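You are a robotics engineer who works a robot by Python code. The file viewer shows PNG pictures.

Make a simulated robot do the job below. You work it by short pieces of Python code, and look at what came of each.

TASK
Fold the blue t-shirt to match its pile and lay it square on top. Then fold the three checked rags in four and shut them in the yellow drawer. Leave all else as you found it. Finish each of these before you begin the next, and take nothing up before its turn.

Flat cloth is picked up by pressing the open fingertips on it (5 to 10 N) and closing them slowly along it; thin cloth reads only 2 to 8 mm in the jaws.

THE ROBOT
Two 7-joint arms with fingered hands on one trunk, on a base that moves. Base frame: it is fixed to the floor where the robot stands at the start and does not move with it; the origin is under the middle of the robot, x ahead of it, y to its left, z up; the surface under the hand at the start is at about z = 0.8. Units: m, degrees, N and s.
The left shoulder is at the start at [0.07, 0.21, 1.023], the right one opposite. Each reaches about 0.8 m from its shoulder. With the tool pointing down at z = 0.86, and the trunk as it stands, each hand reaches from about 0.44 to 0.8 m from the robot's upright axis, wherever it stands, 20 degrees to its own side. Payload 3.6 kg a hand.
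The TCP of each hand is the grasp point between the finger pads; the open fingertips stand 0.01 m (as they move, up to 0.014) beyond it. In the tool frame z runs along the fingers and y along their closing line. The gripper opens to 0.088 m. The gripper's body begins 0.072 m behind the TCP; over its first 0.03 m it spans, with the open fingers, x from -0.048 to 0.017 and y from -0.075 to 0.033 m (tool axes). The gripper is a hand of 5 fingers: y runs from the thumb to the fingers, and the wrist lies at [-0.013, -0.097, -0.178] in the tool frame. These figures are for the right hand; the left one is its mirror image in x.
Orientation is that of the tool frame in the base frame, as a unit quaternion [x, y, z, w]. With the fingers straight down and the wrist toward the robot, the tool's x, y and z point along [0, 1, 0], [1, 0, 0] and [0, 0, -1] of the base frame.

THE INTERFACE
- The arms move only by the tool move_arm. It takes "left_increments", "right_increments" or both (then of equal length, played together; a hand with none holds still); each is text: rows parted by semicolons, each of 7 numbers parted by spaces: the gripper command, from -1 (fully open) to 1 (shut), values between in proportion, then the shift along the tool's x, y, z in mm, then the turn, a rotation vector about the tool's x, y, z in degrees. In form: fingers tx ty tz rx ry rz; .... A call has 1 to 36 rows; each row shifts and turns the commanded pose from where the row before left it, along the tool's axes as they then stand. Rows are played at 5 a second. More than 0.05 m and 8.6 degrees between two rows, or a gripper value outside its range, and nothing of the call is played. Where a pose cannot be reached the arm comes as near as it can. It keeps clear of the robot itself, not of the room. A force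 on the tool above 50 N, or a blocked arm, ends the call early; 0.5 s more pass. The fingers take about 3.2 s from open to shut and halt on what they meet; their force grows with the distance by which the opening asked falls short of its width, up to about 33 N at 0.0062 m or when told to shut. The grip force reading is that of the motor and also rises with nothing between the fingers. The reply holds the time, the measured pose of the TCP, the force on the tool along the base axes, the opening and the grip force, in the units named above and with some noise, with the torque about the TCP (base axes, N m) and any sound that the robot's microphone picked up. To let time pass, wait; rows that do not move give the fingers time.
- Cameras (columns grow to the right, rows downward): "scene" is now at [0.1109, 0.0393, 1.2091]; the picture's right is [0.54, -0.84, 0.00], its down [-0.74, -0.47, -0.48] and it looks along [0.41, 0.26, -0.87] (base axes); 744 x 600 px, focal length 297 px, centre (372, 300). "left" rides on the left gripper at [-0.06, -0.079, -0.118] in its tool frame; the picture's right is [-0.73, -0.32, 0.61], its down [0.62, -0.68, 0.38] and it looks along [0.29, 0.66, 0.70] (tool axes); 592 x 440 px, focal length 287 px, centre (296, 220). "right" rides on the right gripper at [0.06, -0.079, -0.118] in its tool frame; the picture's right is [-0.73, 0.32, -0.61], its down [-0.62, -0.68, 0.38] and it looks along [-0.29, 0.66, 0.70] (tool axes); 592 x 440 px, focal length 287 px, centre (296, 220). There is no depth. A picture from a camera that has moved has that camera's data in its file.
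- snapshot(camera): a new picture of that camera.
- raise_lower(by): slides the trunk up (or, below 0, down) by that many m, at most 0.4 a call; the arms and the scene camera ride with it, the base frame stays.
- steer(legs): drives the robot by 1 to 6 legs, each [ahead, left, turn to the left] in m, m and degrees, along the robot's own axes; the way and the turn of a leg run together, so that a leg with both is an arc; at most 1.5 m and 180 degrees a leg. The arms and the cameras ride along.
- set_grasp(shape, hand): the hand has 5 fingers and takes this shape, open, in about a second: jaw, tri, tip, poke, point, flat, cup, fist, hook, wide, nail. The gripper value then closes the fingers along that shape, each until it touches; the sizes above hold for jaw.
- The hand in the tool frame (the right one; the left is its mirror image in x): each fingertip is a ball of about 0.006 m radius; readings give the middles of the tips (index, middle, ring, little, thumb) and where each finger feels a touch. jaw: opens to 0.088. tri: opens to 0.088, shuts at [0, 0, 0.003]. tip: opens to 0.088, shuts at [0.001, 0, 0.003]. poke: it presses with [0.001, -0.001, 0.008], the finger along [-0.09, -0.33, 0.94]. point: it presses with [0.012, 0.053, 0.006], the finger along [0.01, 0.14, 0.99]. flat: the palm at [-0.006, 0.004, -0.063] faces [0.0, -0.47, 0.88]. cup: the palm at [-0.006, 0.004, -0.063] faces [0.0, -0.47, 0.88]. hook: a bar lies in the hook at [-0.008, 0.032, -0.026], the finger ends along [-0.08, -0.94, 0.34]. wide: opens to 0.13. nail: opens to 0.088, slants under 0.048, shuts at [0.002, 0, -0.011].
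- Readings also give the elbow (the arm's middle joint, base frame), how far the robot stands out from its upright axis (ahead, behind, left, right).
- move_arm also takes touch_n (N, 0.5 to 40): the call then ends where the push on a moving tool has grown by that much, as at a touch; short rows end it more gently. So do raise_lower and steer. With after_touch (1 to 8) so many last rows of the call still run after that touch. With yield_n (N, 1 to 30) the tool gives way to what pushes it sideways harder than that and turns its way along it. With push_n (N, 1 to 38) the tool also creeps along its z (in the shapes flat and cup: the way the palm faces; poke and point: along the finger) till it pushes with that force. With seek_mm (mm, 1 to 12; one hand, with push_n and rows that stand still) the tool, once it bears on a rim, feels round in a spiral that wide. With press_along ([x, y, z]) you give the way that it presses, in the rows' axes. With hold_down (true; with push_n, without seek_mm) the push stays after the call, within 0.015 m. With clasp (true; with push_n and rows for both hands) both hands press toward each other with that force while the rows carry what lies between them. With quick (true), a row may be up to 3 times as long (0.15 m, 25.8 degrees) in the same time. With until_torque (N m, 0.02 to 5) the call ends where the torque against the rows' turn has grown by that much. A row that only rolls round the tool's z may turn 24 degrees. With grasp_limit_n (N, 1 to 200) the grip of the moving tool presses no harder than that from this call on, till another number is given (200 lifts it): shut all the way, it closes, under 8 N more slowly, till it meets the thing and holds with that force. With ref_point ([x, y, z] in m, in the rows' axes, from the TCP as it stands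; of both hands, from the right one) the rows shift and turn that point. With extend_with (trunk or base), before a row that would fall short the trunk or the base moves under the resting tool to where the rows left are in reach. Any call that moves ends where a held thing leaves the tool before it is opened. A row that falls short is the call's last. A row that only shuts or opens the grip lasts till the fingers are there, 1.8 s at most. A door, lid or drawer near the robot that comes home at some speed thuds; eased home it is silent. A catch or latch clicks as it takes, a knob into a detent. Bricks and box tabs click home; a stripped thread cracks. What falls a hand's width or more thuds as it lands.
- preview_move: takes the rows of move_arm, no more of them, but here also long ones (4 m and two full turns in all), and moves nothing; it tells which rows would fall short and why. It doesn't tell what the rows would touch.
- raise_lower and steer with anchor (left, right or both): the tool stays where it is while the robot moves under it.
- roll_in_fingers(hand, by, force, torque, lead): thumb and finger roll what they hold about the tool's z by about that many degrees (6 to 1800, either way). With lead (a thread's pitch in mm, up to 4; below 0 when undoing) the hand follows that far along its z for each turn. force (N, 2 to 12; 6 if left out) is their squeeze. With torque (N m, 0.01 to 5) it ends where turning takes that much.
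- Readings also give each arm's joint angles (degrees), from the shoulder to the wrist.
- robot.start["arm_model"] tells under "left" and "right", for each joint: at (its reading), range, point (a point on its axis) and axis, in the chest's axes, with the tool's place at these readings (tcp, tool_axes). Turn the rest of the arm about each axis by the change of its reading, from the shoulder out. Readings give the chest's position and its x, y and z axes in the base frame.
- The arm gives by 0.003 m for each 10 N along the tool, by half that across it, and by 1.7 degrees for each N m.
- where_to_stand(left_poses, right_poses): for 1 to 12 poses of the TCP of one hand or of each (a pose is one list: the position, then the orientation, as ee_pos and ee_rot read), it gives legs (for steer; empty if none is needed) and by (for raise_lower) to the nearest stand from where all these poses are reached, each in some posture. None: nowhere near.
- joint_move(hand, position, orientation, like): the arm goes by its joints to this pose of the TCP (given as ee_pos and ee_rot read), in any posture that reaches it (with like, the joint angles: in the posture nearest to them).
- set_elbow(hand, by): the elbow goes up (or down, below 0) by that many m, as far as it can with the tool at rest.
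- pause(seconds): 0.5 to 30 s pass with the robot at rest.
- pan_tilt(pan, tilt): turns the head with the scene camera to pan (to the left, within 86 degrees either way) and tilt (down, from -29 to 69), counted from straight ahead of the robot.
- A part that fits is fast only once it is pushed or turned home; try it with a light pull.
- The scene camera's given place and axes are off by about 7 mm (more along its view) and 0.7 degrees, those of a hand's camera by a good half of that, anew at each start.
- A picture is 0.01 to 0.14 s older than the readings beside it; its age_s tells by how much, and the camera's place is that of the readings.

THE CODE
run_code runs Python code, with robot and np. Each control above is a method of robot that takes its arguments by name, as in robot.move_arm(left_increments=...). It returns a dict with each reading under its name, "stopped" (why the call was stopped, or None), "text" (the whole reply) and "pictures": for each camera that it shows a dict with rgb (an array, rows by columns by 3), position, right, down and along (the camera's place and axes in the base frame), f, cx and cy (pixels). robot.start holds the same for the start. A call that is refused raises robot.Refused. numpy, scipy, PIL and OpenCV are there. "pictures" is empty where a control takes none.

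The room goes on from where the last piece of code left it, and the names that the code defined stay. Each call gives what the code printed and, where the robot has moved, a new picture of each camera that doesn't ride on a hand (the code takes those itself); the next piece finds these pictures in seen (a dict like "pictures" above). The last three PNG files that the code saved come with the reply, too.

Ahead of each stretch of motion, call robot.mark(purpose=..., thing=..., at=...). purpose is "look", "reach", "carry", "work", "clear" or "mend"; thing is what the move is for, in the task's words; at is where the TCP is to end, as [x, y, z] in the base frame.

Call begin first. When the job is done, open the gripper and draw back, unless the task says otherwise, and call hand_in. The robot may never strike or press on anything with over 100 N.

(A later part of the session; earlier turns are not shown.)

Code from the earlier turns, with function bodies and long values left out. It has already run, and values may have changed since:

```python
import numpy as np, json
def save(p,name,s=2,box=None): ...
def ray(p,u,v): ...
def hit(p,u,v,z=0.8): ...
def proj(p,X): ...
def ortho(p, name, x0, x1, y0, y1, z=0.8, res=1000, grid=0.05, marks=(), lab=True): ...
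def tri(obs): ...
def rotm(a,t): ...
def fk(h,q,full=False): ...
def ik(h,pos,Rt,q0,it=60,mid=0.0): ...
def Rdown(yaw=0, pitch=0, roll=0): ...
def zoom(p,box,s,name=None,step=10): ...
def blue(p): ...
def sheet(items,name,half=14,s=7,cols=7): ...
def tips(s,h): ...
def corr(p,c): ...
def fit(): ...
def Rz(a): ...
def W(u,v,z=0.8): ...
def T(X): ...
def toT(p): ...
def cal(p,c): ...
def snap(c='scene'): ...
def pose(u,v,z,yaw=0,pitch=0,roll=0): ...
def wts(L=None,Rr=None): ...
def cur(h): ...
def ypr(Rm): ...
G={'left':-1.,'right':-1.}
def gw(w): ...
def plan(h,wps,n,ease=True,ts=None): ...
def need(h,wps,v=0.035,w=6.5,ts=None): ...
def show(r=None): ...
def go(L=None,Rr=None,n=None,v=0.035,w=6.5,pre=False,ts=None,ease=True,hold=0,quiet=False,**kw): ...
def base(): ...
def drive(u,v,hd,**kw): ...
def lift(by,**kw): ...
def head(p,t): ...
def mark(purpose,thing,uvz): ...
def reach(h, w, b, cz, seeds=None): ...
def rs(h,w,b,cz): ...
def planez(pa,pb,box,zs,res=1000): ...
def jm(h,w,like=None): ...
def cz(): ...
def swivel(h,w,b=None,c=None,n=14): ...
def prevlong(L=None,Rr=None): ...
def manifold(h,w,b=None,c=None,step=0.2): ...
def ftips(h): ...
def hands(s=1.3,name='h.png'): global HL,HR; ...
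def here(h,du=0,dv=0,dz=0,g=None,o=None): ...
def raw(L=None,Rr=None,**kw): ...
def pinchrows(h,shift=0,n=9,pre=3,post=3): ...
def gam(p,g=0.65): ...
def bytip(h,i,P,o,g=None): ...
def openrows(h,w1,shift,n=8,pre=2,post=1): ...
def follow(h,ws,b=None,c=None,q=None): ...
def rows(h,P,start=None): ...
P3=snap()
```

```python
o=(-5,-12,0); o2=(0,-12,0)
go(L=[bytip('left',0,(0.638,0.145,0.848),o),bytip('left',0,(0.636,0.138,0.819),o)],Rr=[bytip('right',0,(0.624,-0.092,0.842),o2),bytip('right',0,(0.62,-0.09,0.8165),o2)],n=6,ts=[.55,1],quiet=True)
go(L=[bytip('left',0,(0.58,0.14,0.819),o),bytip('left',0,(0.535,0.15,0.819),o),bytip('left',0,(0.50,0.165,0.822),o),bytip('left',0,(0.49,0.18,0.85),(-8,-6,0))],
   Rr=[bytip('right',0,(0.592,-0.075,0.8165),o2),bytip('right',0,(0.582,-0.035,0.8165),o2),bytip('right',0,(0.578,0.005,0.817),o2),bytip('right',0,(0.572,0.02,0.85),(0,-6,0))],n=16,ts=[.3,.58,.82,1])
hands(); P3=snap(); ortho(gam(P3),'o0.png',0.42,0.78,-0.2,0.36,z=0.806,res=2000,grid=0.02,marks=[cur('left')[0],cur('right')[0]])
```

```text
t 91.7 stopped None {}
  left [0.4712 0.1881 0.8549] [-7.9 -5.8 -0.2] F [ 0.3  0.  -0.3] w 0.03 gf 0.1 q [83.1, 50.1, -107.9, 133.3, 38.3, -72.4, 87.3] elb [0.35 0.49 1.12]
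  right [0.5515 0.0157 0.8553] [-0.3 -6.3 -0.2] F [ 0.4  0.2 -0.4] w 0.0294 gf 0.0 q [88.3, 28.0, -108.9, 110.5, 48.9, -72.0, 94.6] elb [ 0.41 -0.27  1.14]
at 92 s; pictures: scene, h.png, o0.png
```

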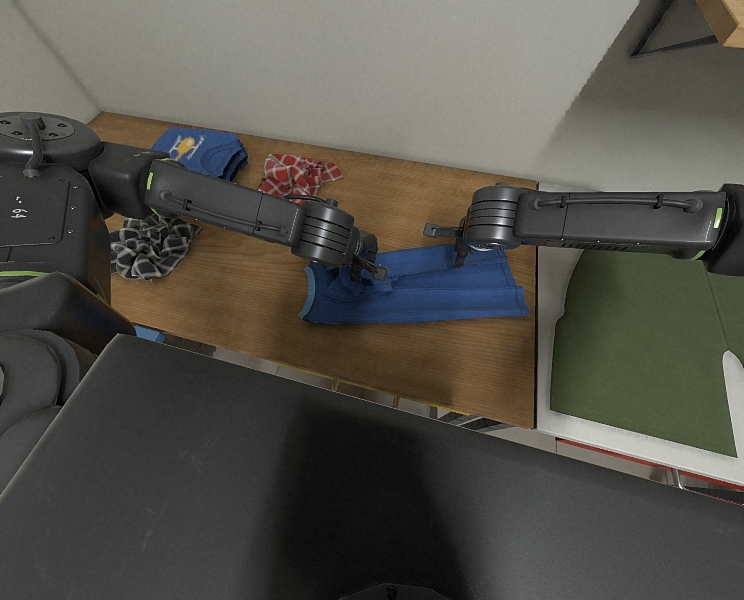

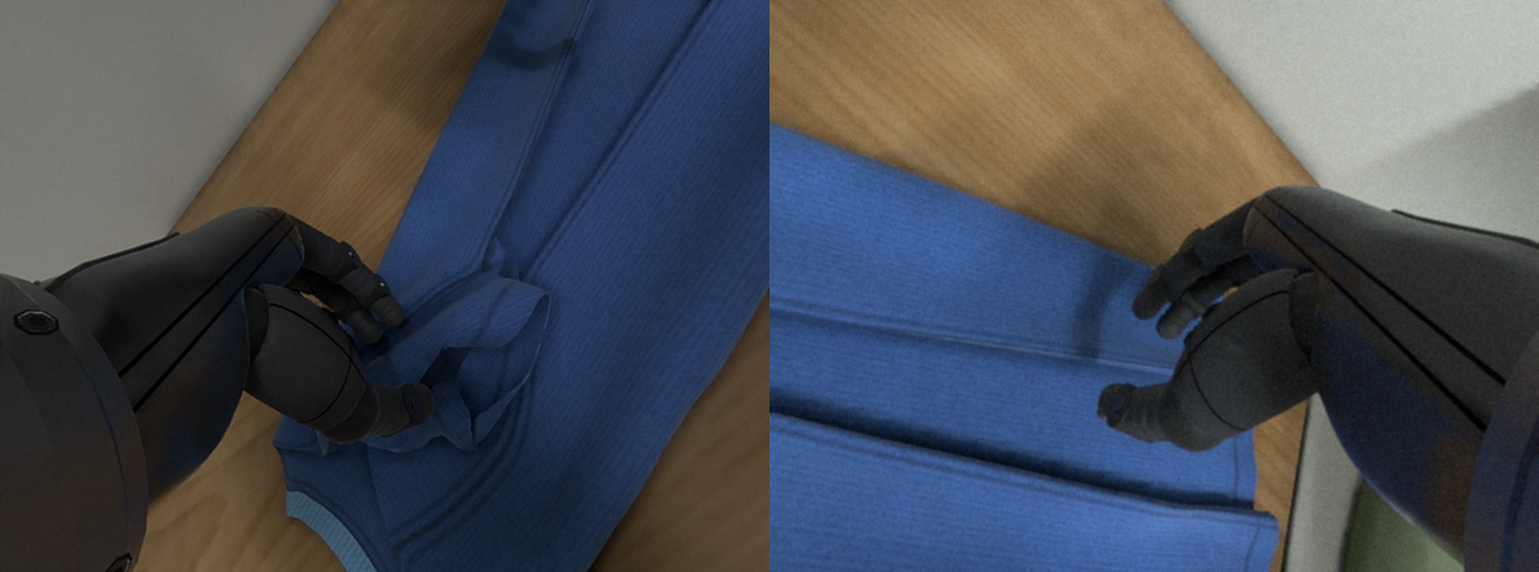

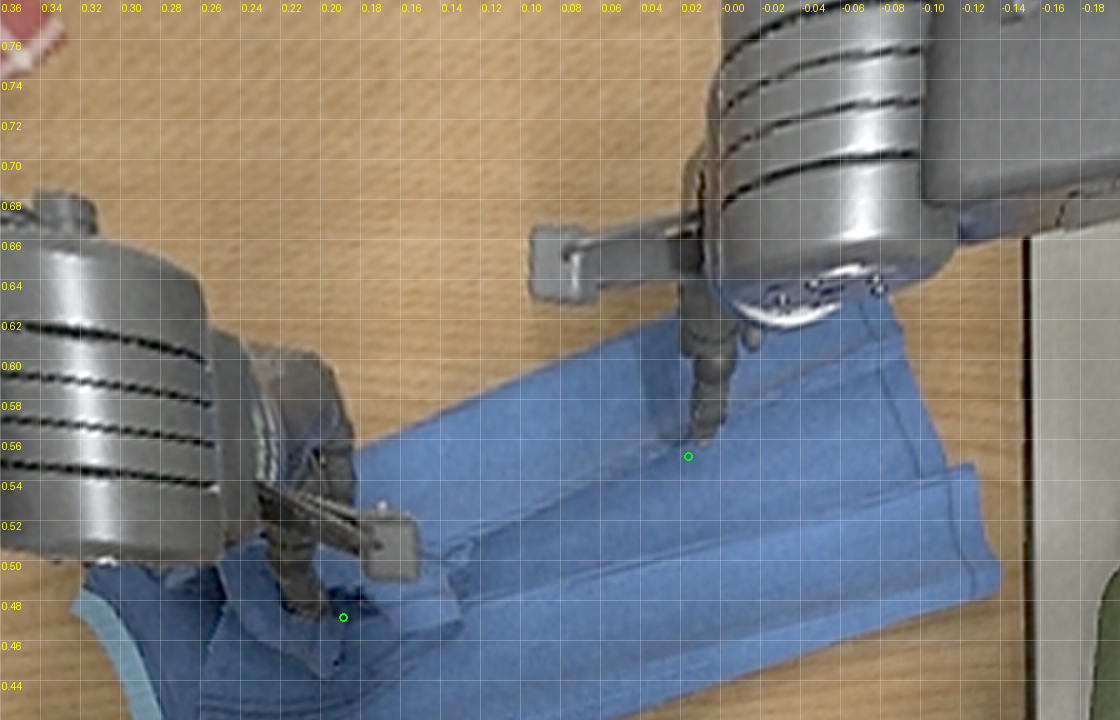

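```python
ortho(gam(P3),'o0.png',0.3,0.72,-0.2,0.4,z=0.806,res=2000,grid=0.02,marks=[cur('left')[0],cur('right')[0]])
ortho(gam(HL),'o1.png',0.34,0.66,0.0,0.36,z=0.812,res=2800,grid=0.02,marks=ftips('left'))
```

```text
at 92 s; pictures: o0.png, o1.png
```

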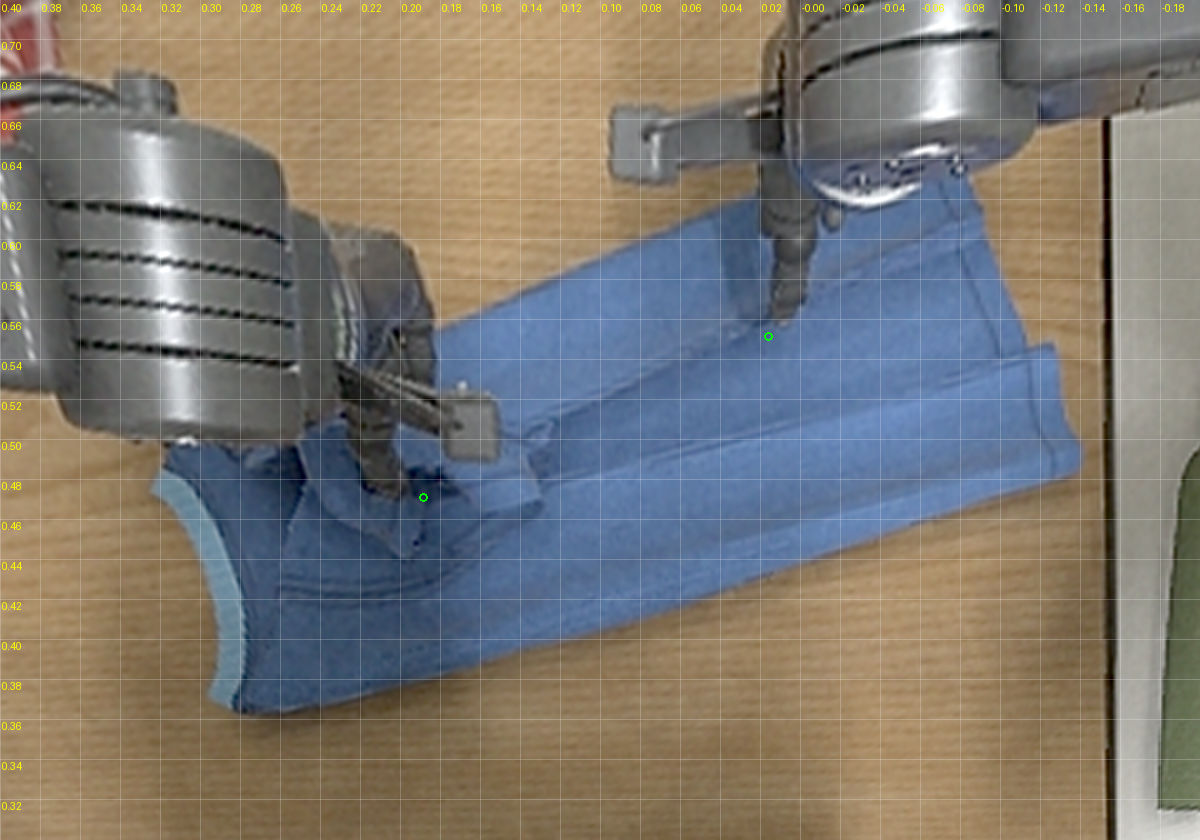

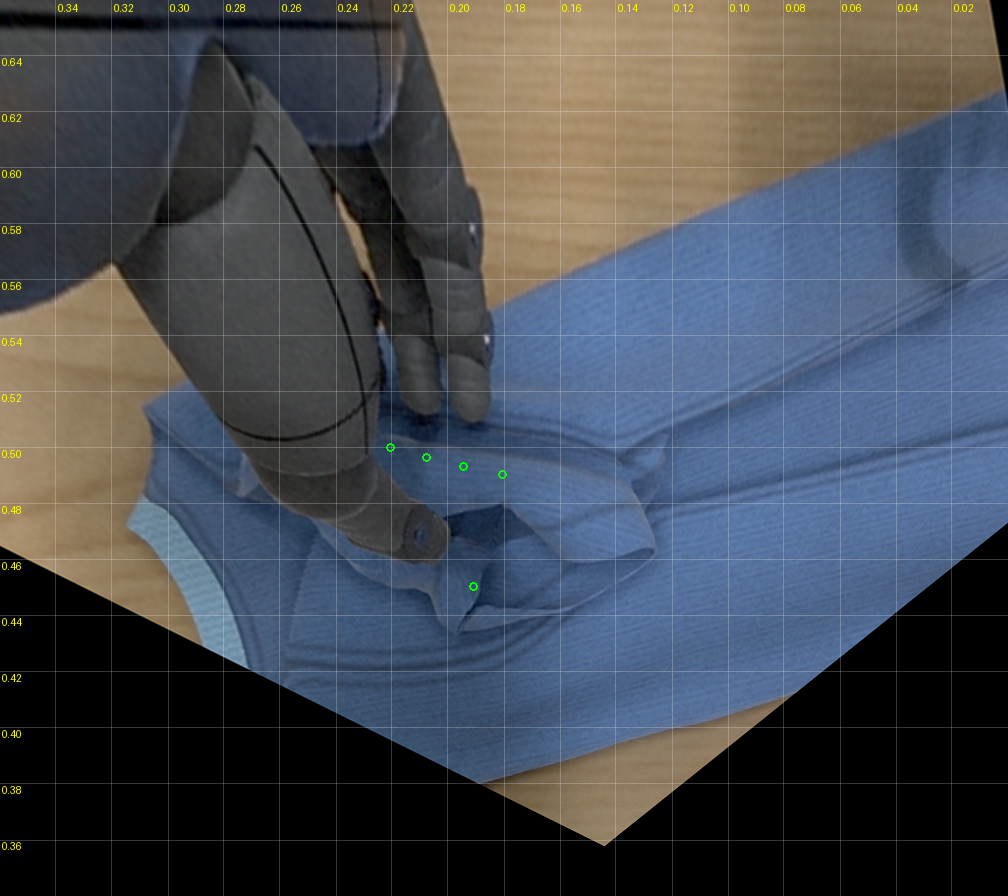

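```python
zoom(gam(HL,0.55),(190,160,470,400),5,'z1.png',0)
zoom(gam(P3),(290,230,420,335),9,'z2.png',0)
```

```text
at 92 s; pictures: z1.png, z2.png
```

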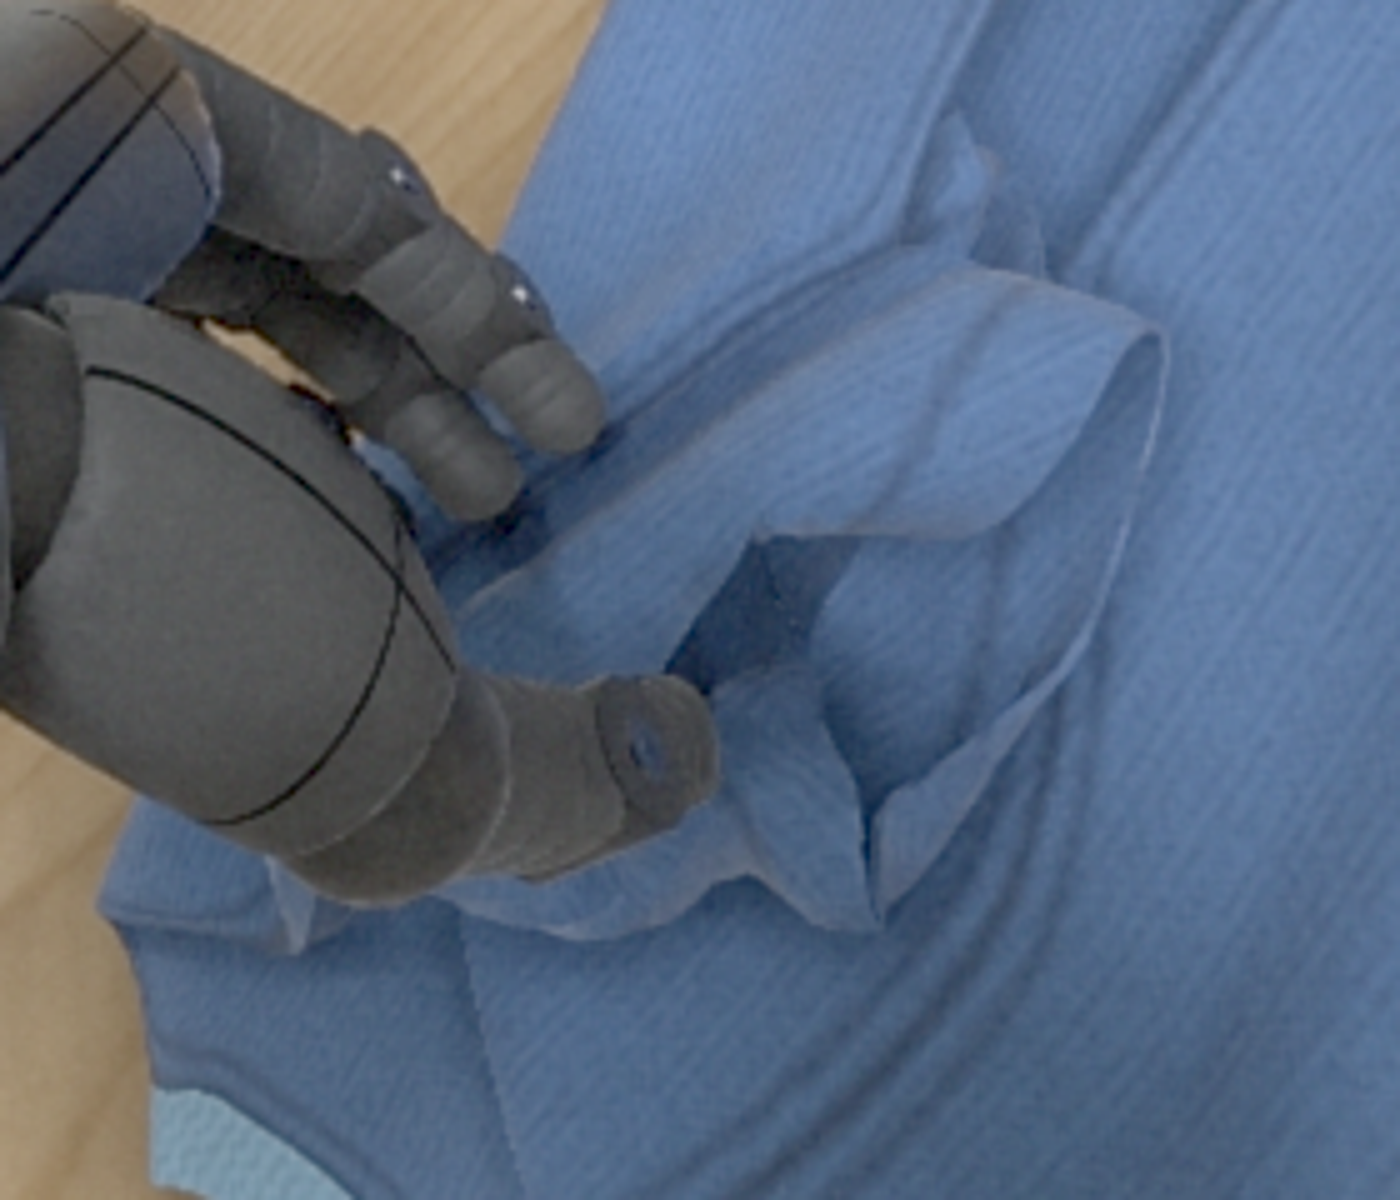

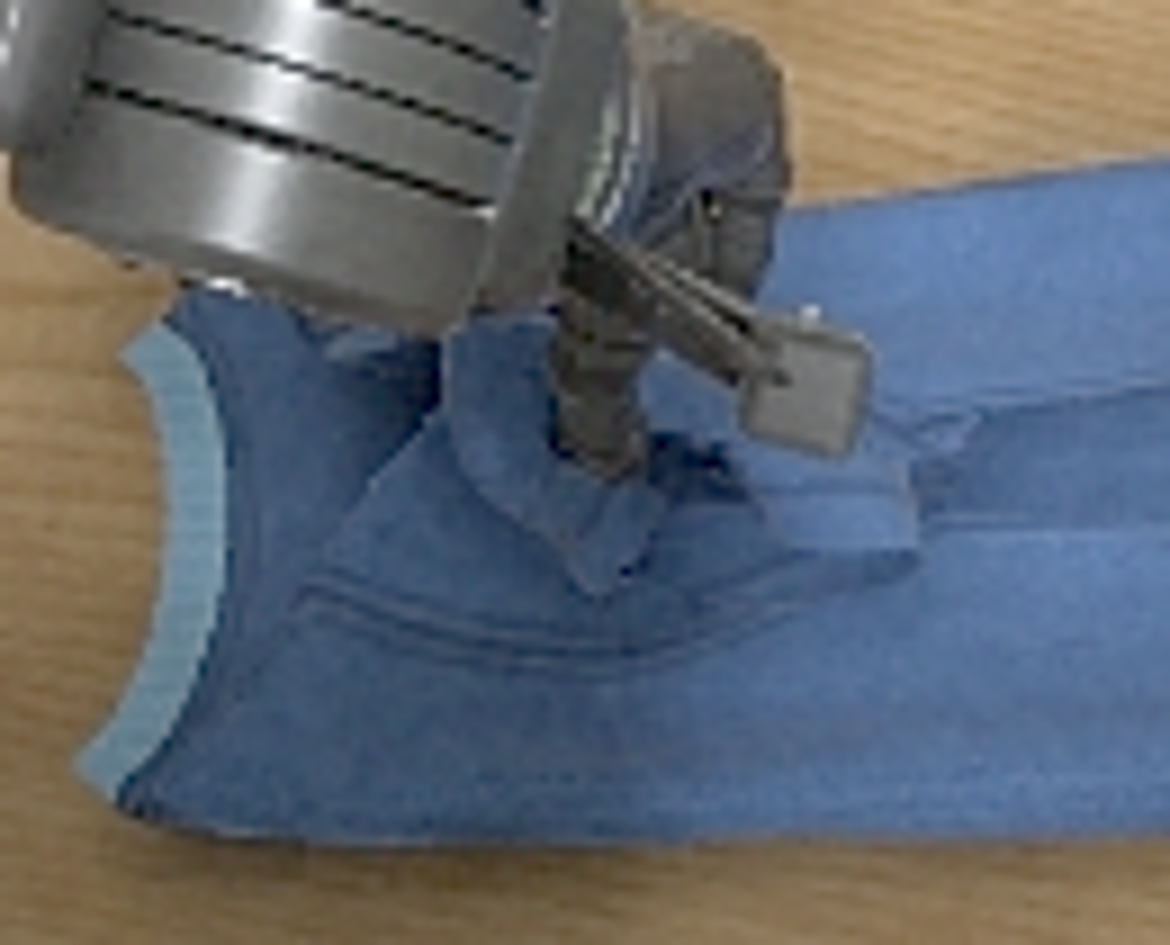

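```python
mark('mend','blue t-shirt',(0.447,0.197,0.819))
drive(-0.03,0.075,0,anchor='both'); lift(0.05,anchor='both')
go(L=[(0.45,0.197,0.84,0,6,0,gw(0.032)),(0.447,0.197,0.8195,0,7,0,gw(0.032))],n=6)
print(np.round(ftips('left'),4)); hands(name='h0.png')
go(L=[(0.447,0.197,0.819,0,5,0,1)],n=7,ease=False,hold=2)
hands()
```

```text
base [-0.031  0.073  0.   ] None [0.64, 0.27, 0.47, 0.38]
chest [-0.0366, 0.0663, 1.2059] None
t 97.3 stopped None {}
  left [0.4473 0.1968 0.82  ] [-0.2  6.9  0.1] F [0.4 0.5 0.8] w 0.0315 gf 0.1 q [67.9, 42.5, -108.5, 115.9, 11.5, -69.5, 99.4] elb [0.26 0.47 1.1 ]
  right [0.5527 0.0156 0.8552] [-0.2 -6.4 -0.1] F [ 0.4  0.1 -0.2] w 0.0294 gf 0.0 q [82.4, 22.1, -109.0, 84.8, 51.3, -58.5, 80.6] elb [ 0.33 -0.23  1.16]
[[0.4704 0.1911 0.8192]
 [0.4692 0.2061 0.8197]
 [0.4697 0.2195 0.8232]
 [0.4702 0.2332 0.8328]
 [0.4259 0.1967 0.8156]]
t 100.5 stopped None {}
  left [0.4467 0.1969 0.8197] [ 0.2  5.3 -0.4] F [0.2 0.3 0.5] w 0.0027 gf 32.6 q [68.2, 42.6, -108.0, 115.5, 14.0, -68.7, 98.6] elb [0.26 0.47 1.11]
  right [0.5526 0.0156 0.8552] [-0.2 -6.4 -0.1] F [ 0.2  0.1 -0.1] w 0.0294 gf 0.1 q [82.4, 22.1, -109.0, 84.8, 51.3, -58.5, 80.6] elb [ 0.33 -0.23  1.16]
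at 101 s; pictures: scene, h0.png, h.png
```

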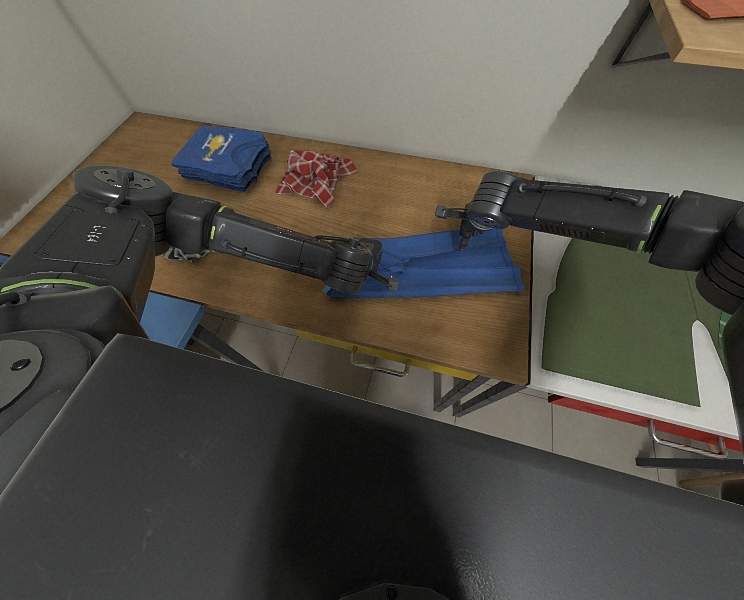

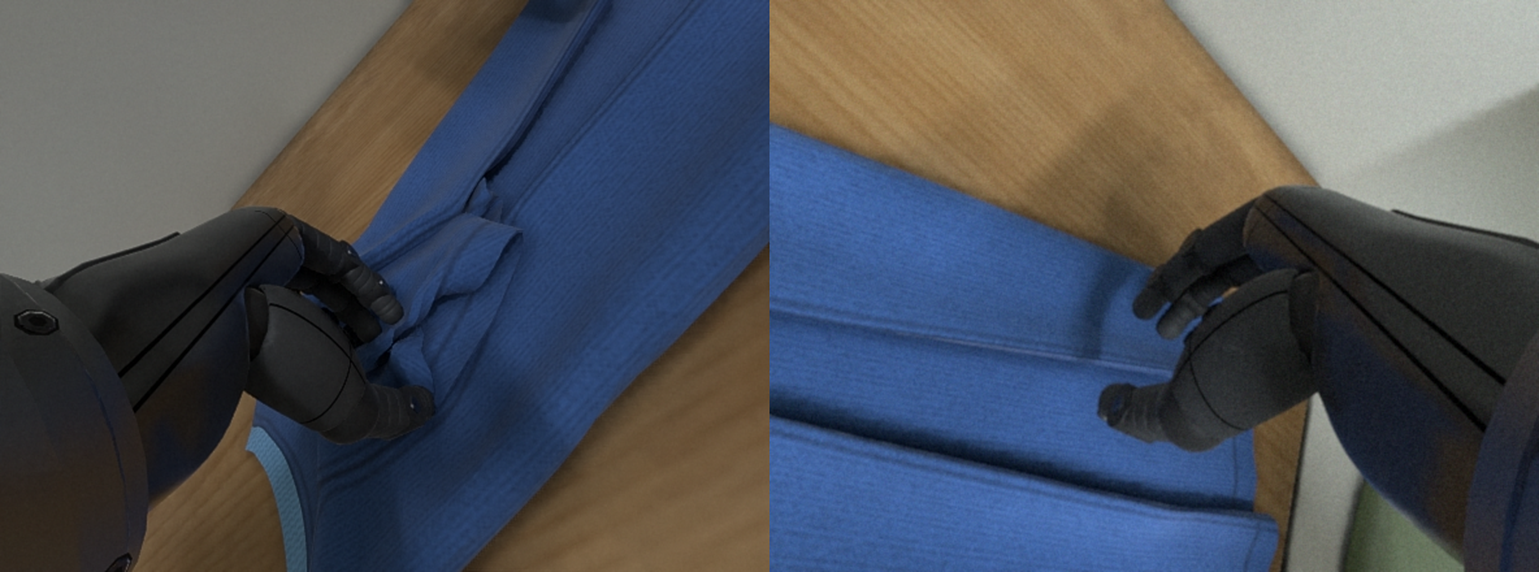

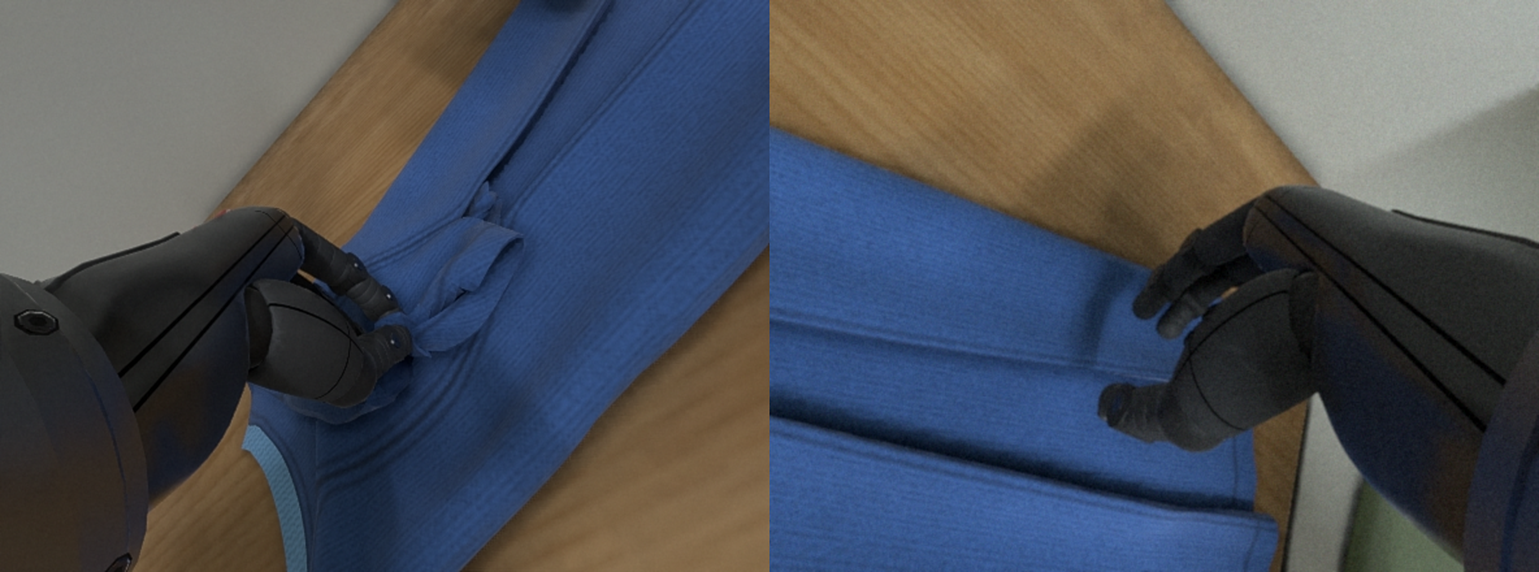

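```python
go(L=[(0.44,0.195,0.85,0,8,0,1),(0.418,0.188,0.855,0,8,0,1)],n=7)
hands(name='h0.png')
P3=snap(); ortho(gam(P3),'o0.png',0.3,0.72,-0.2,0.4,z=0.806,res=2000,grid=0.02,marks=[cur('left')[0],cur('right')[0]])
ortho(gam(HL),'o1.png',0.34,0.66,0.0,0.36,z=0.808,res=2800,grid=0.02,marks=ftips('left'))
```

```text
t 103.1 stopped None {}
  left [0.4175 0.1878 0.855 ] [0.1 7.9 0.2] F [0.3 0.  0.1] w 0.0 gf 33.0 q [70.3, 43.5, -109.0, 125.6, 11.8, -78.1, 101.3] elb [0.27 0.47 1.12]
  right [0.5526 0.0155 0.8552] [-0.2 -6.4 -0.1] F [0.4 0.2 0.1] w 0.0294 gf 0.1 q [82.2, 22.0, -109.0, 84.7, 51.2, -58.4, 80.7] elb [ 0.33 -0.23  1.16]
at 103 s; pictures: scene, h0.png, o0.png, o1.png
```

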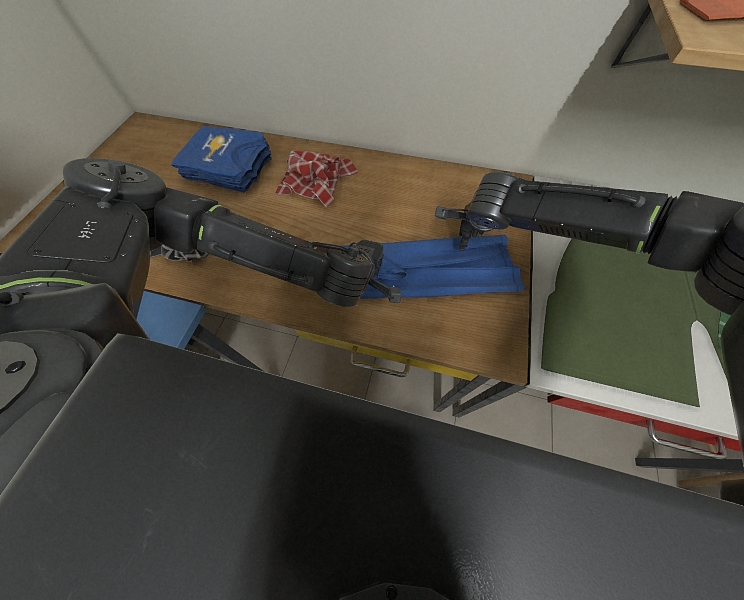

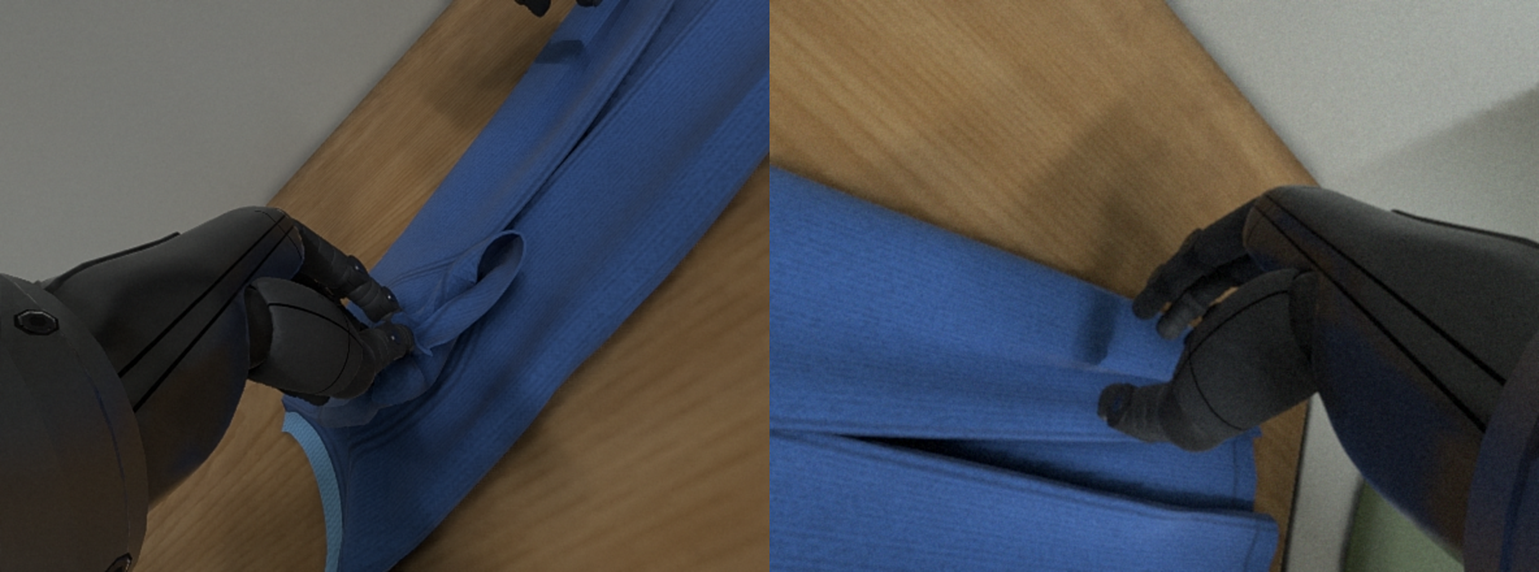

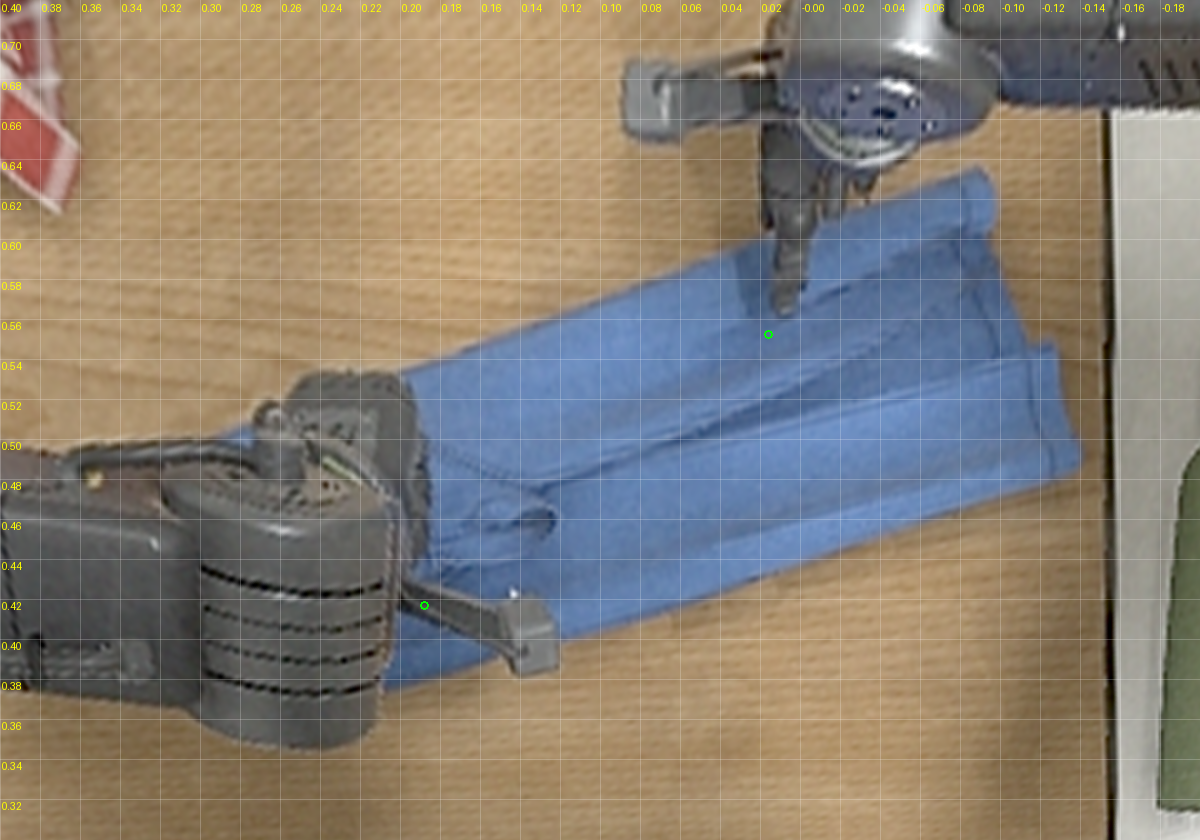

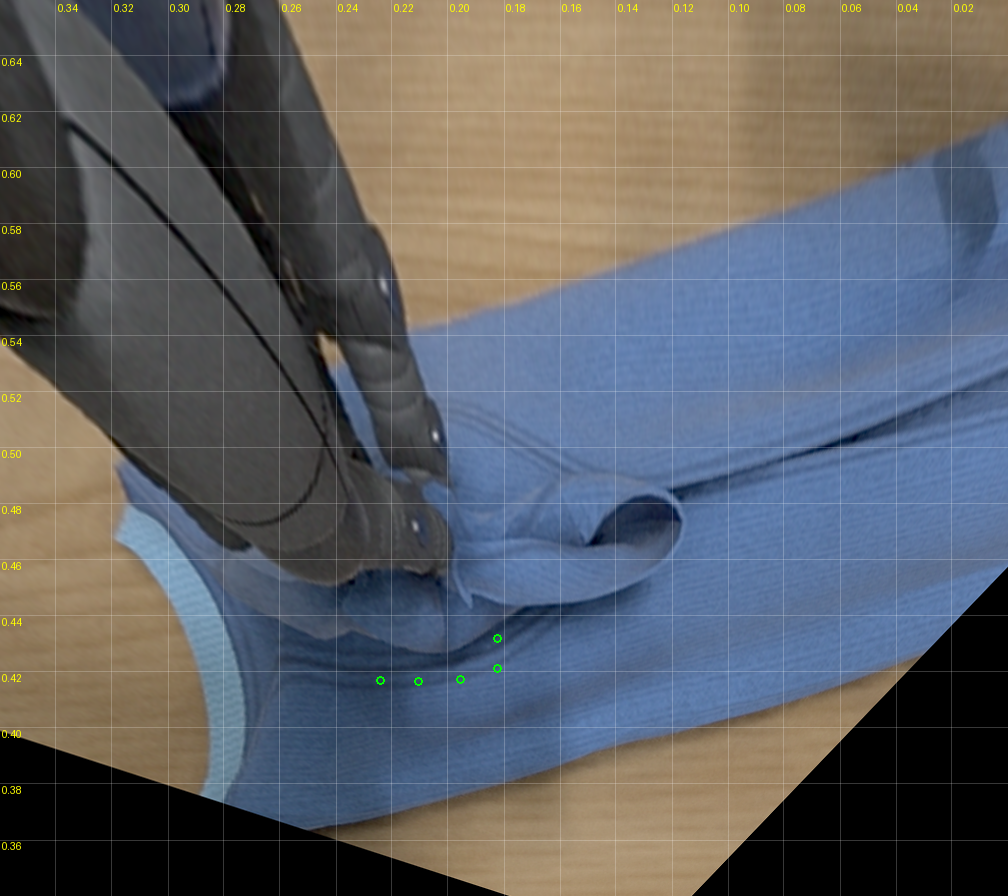

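```python
go(L=[(0.44,0.195,0.846,0,8,0,1),(0.458,0.20,0.826,0,7,0,1)],n=7)
hands(name='h0.png')
P3=snap(); ortho(gam(P3),'o0.png',0.3,0.72,-0.2,0.4,z=0.806,res=2000,grid=0.02,marks=[cur('left')[0],cur('right')[0]])
ortho(gam(HL),'o1.png',0.34,0.66,0.0,0.36,z=0.808,res=2800,grid=0.02,marks=ftips('left'))
```

```text
t 105.3 stopped None {}
  left [0.4581 0.1994 0.8263] [-0.3  7.3  0.1] F [-0.2  0.   0.7] w 0.0 gf 32.8 q [68.9, 42.7, -108.1, 114.8, 12.6, -68.1, 98.4] elb [0.27 0.47 1.11]
  right [0.5527 0.0156 0.8552] [-0.2 -6.4 -0.1] F [ 0.2  0.2 -0.1] w 0.0294 gf 0.1 q [82.2, 22.0, -109.0, 84.7, 51.2, -58.4, 80.7] elb [ 0.33 -0.23  1.16]
at 105 s; pictures: scene, h0.png, o0.png, o1.png
```

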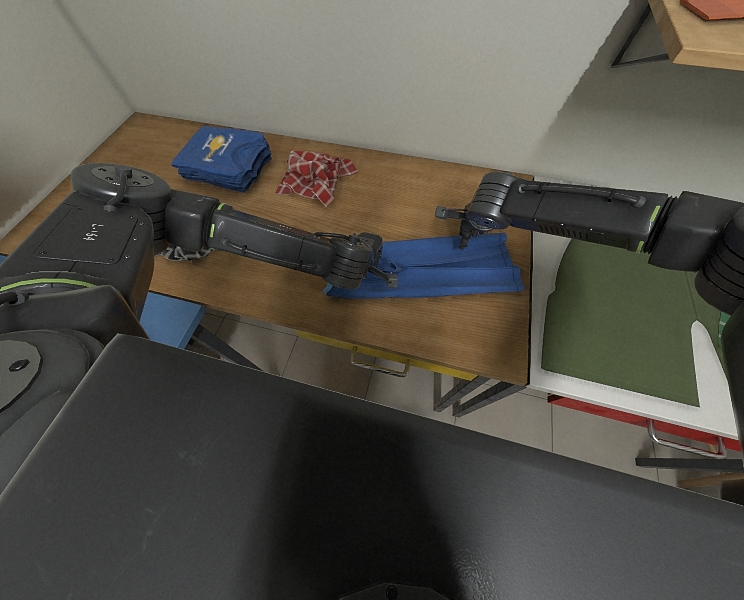

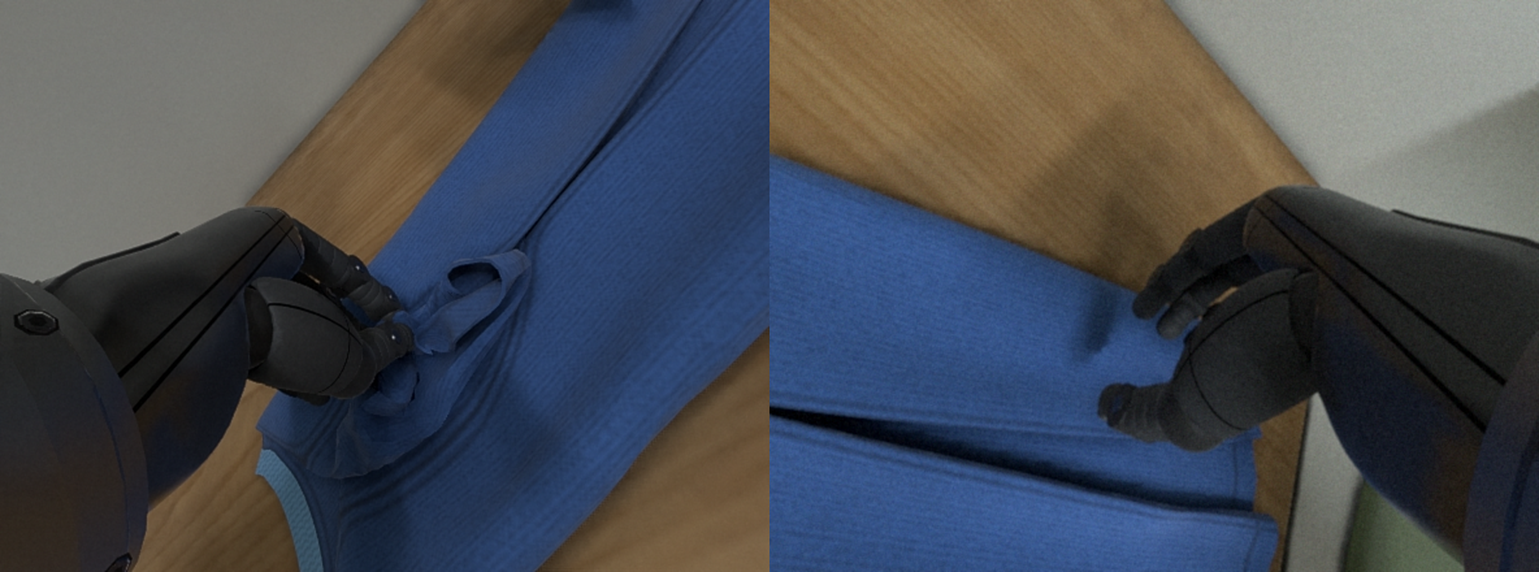

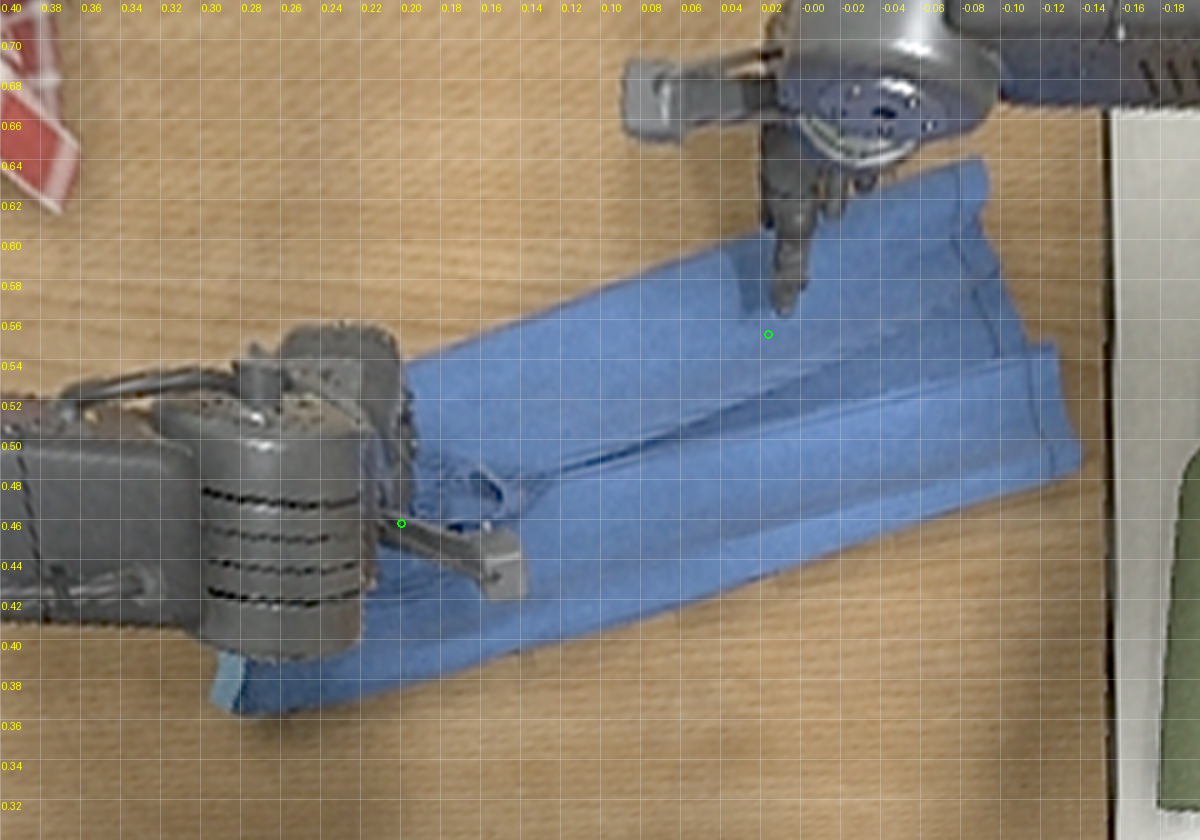

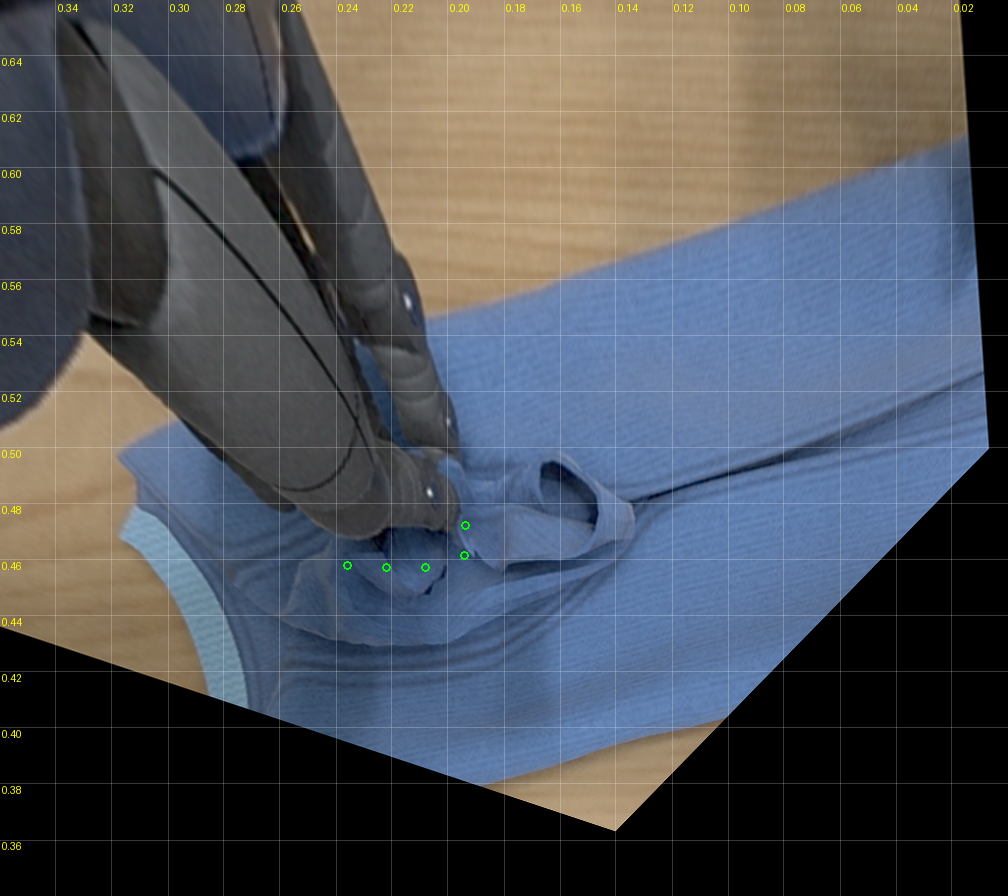

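```python
go(Rr=[(0.572,-0.072,0.838,18,6,0,gw(0.03))])
hands()
ortho(gam(HR),'o2.png',0.46,0.68,-0.18,0.06,z=0.806,res=3200,grid=0.02,marks=ftips('right'))
```

```text
t 106.8 stopped None {}
  left [0.4581 0.1992 0.8262] [-0.3  7.3  0.1] F [-0.1 -0.2  0.6] w 0.0 gf 32.4 q [68.9, 42.7, -108.1, 114.7, 12.6, -68.1, 98.4] elb [0.27 0.47 1.11]
  right [ 0.571  -0.0723  0.8383] [18.   5.9 -0.1] F [ 0.7  0.1 -0.1] w 0.0294 gf 0.0 q [80.1, 38.7, -112.9, 89.5, 33.9, -33.7, 70.8] elb [ 0.29 -0.31  1.15]
at 107 s; pictures: scene, h.png, o2.png
```

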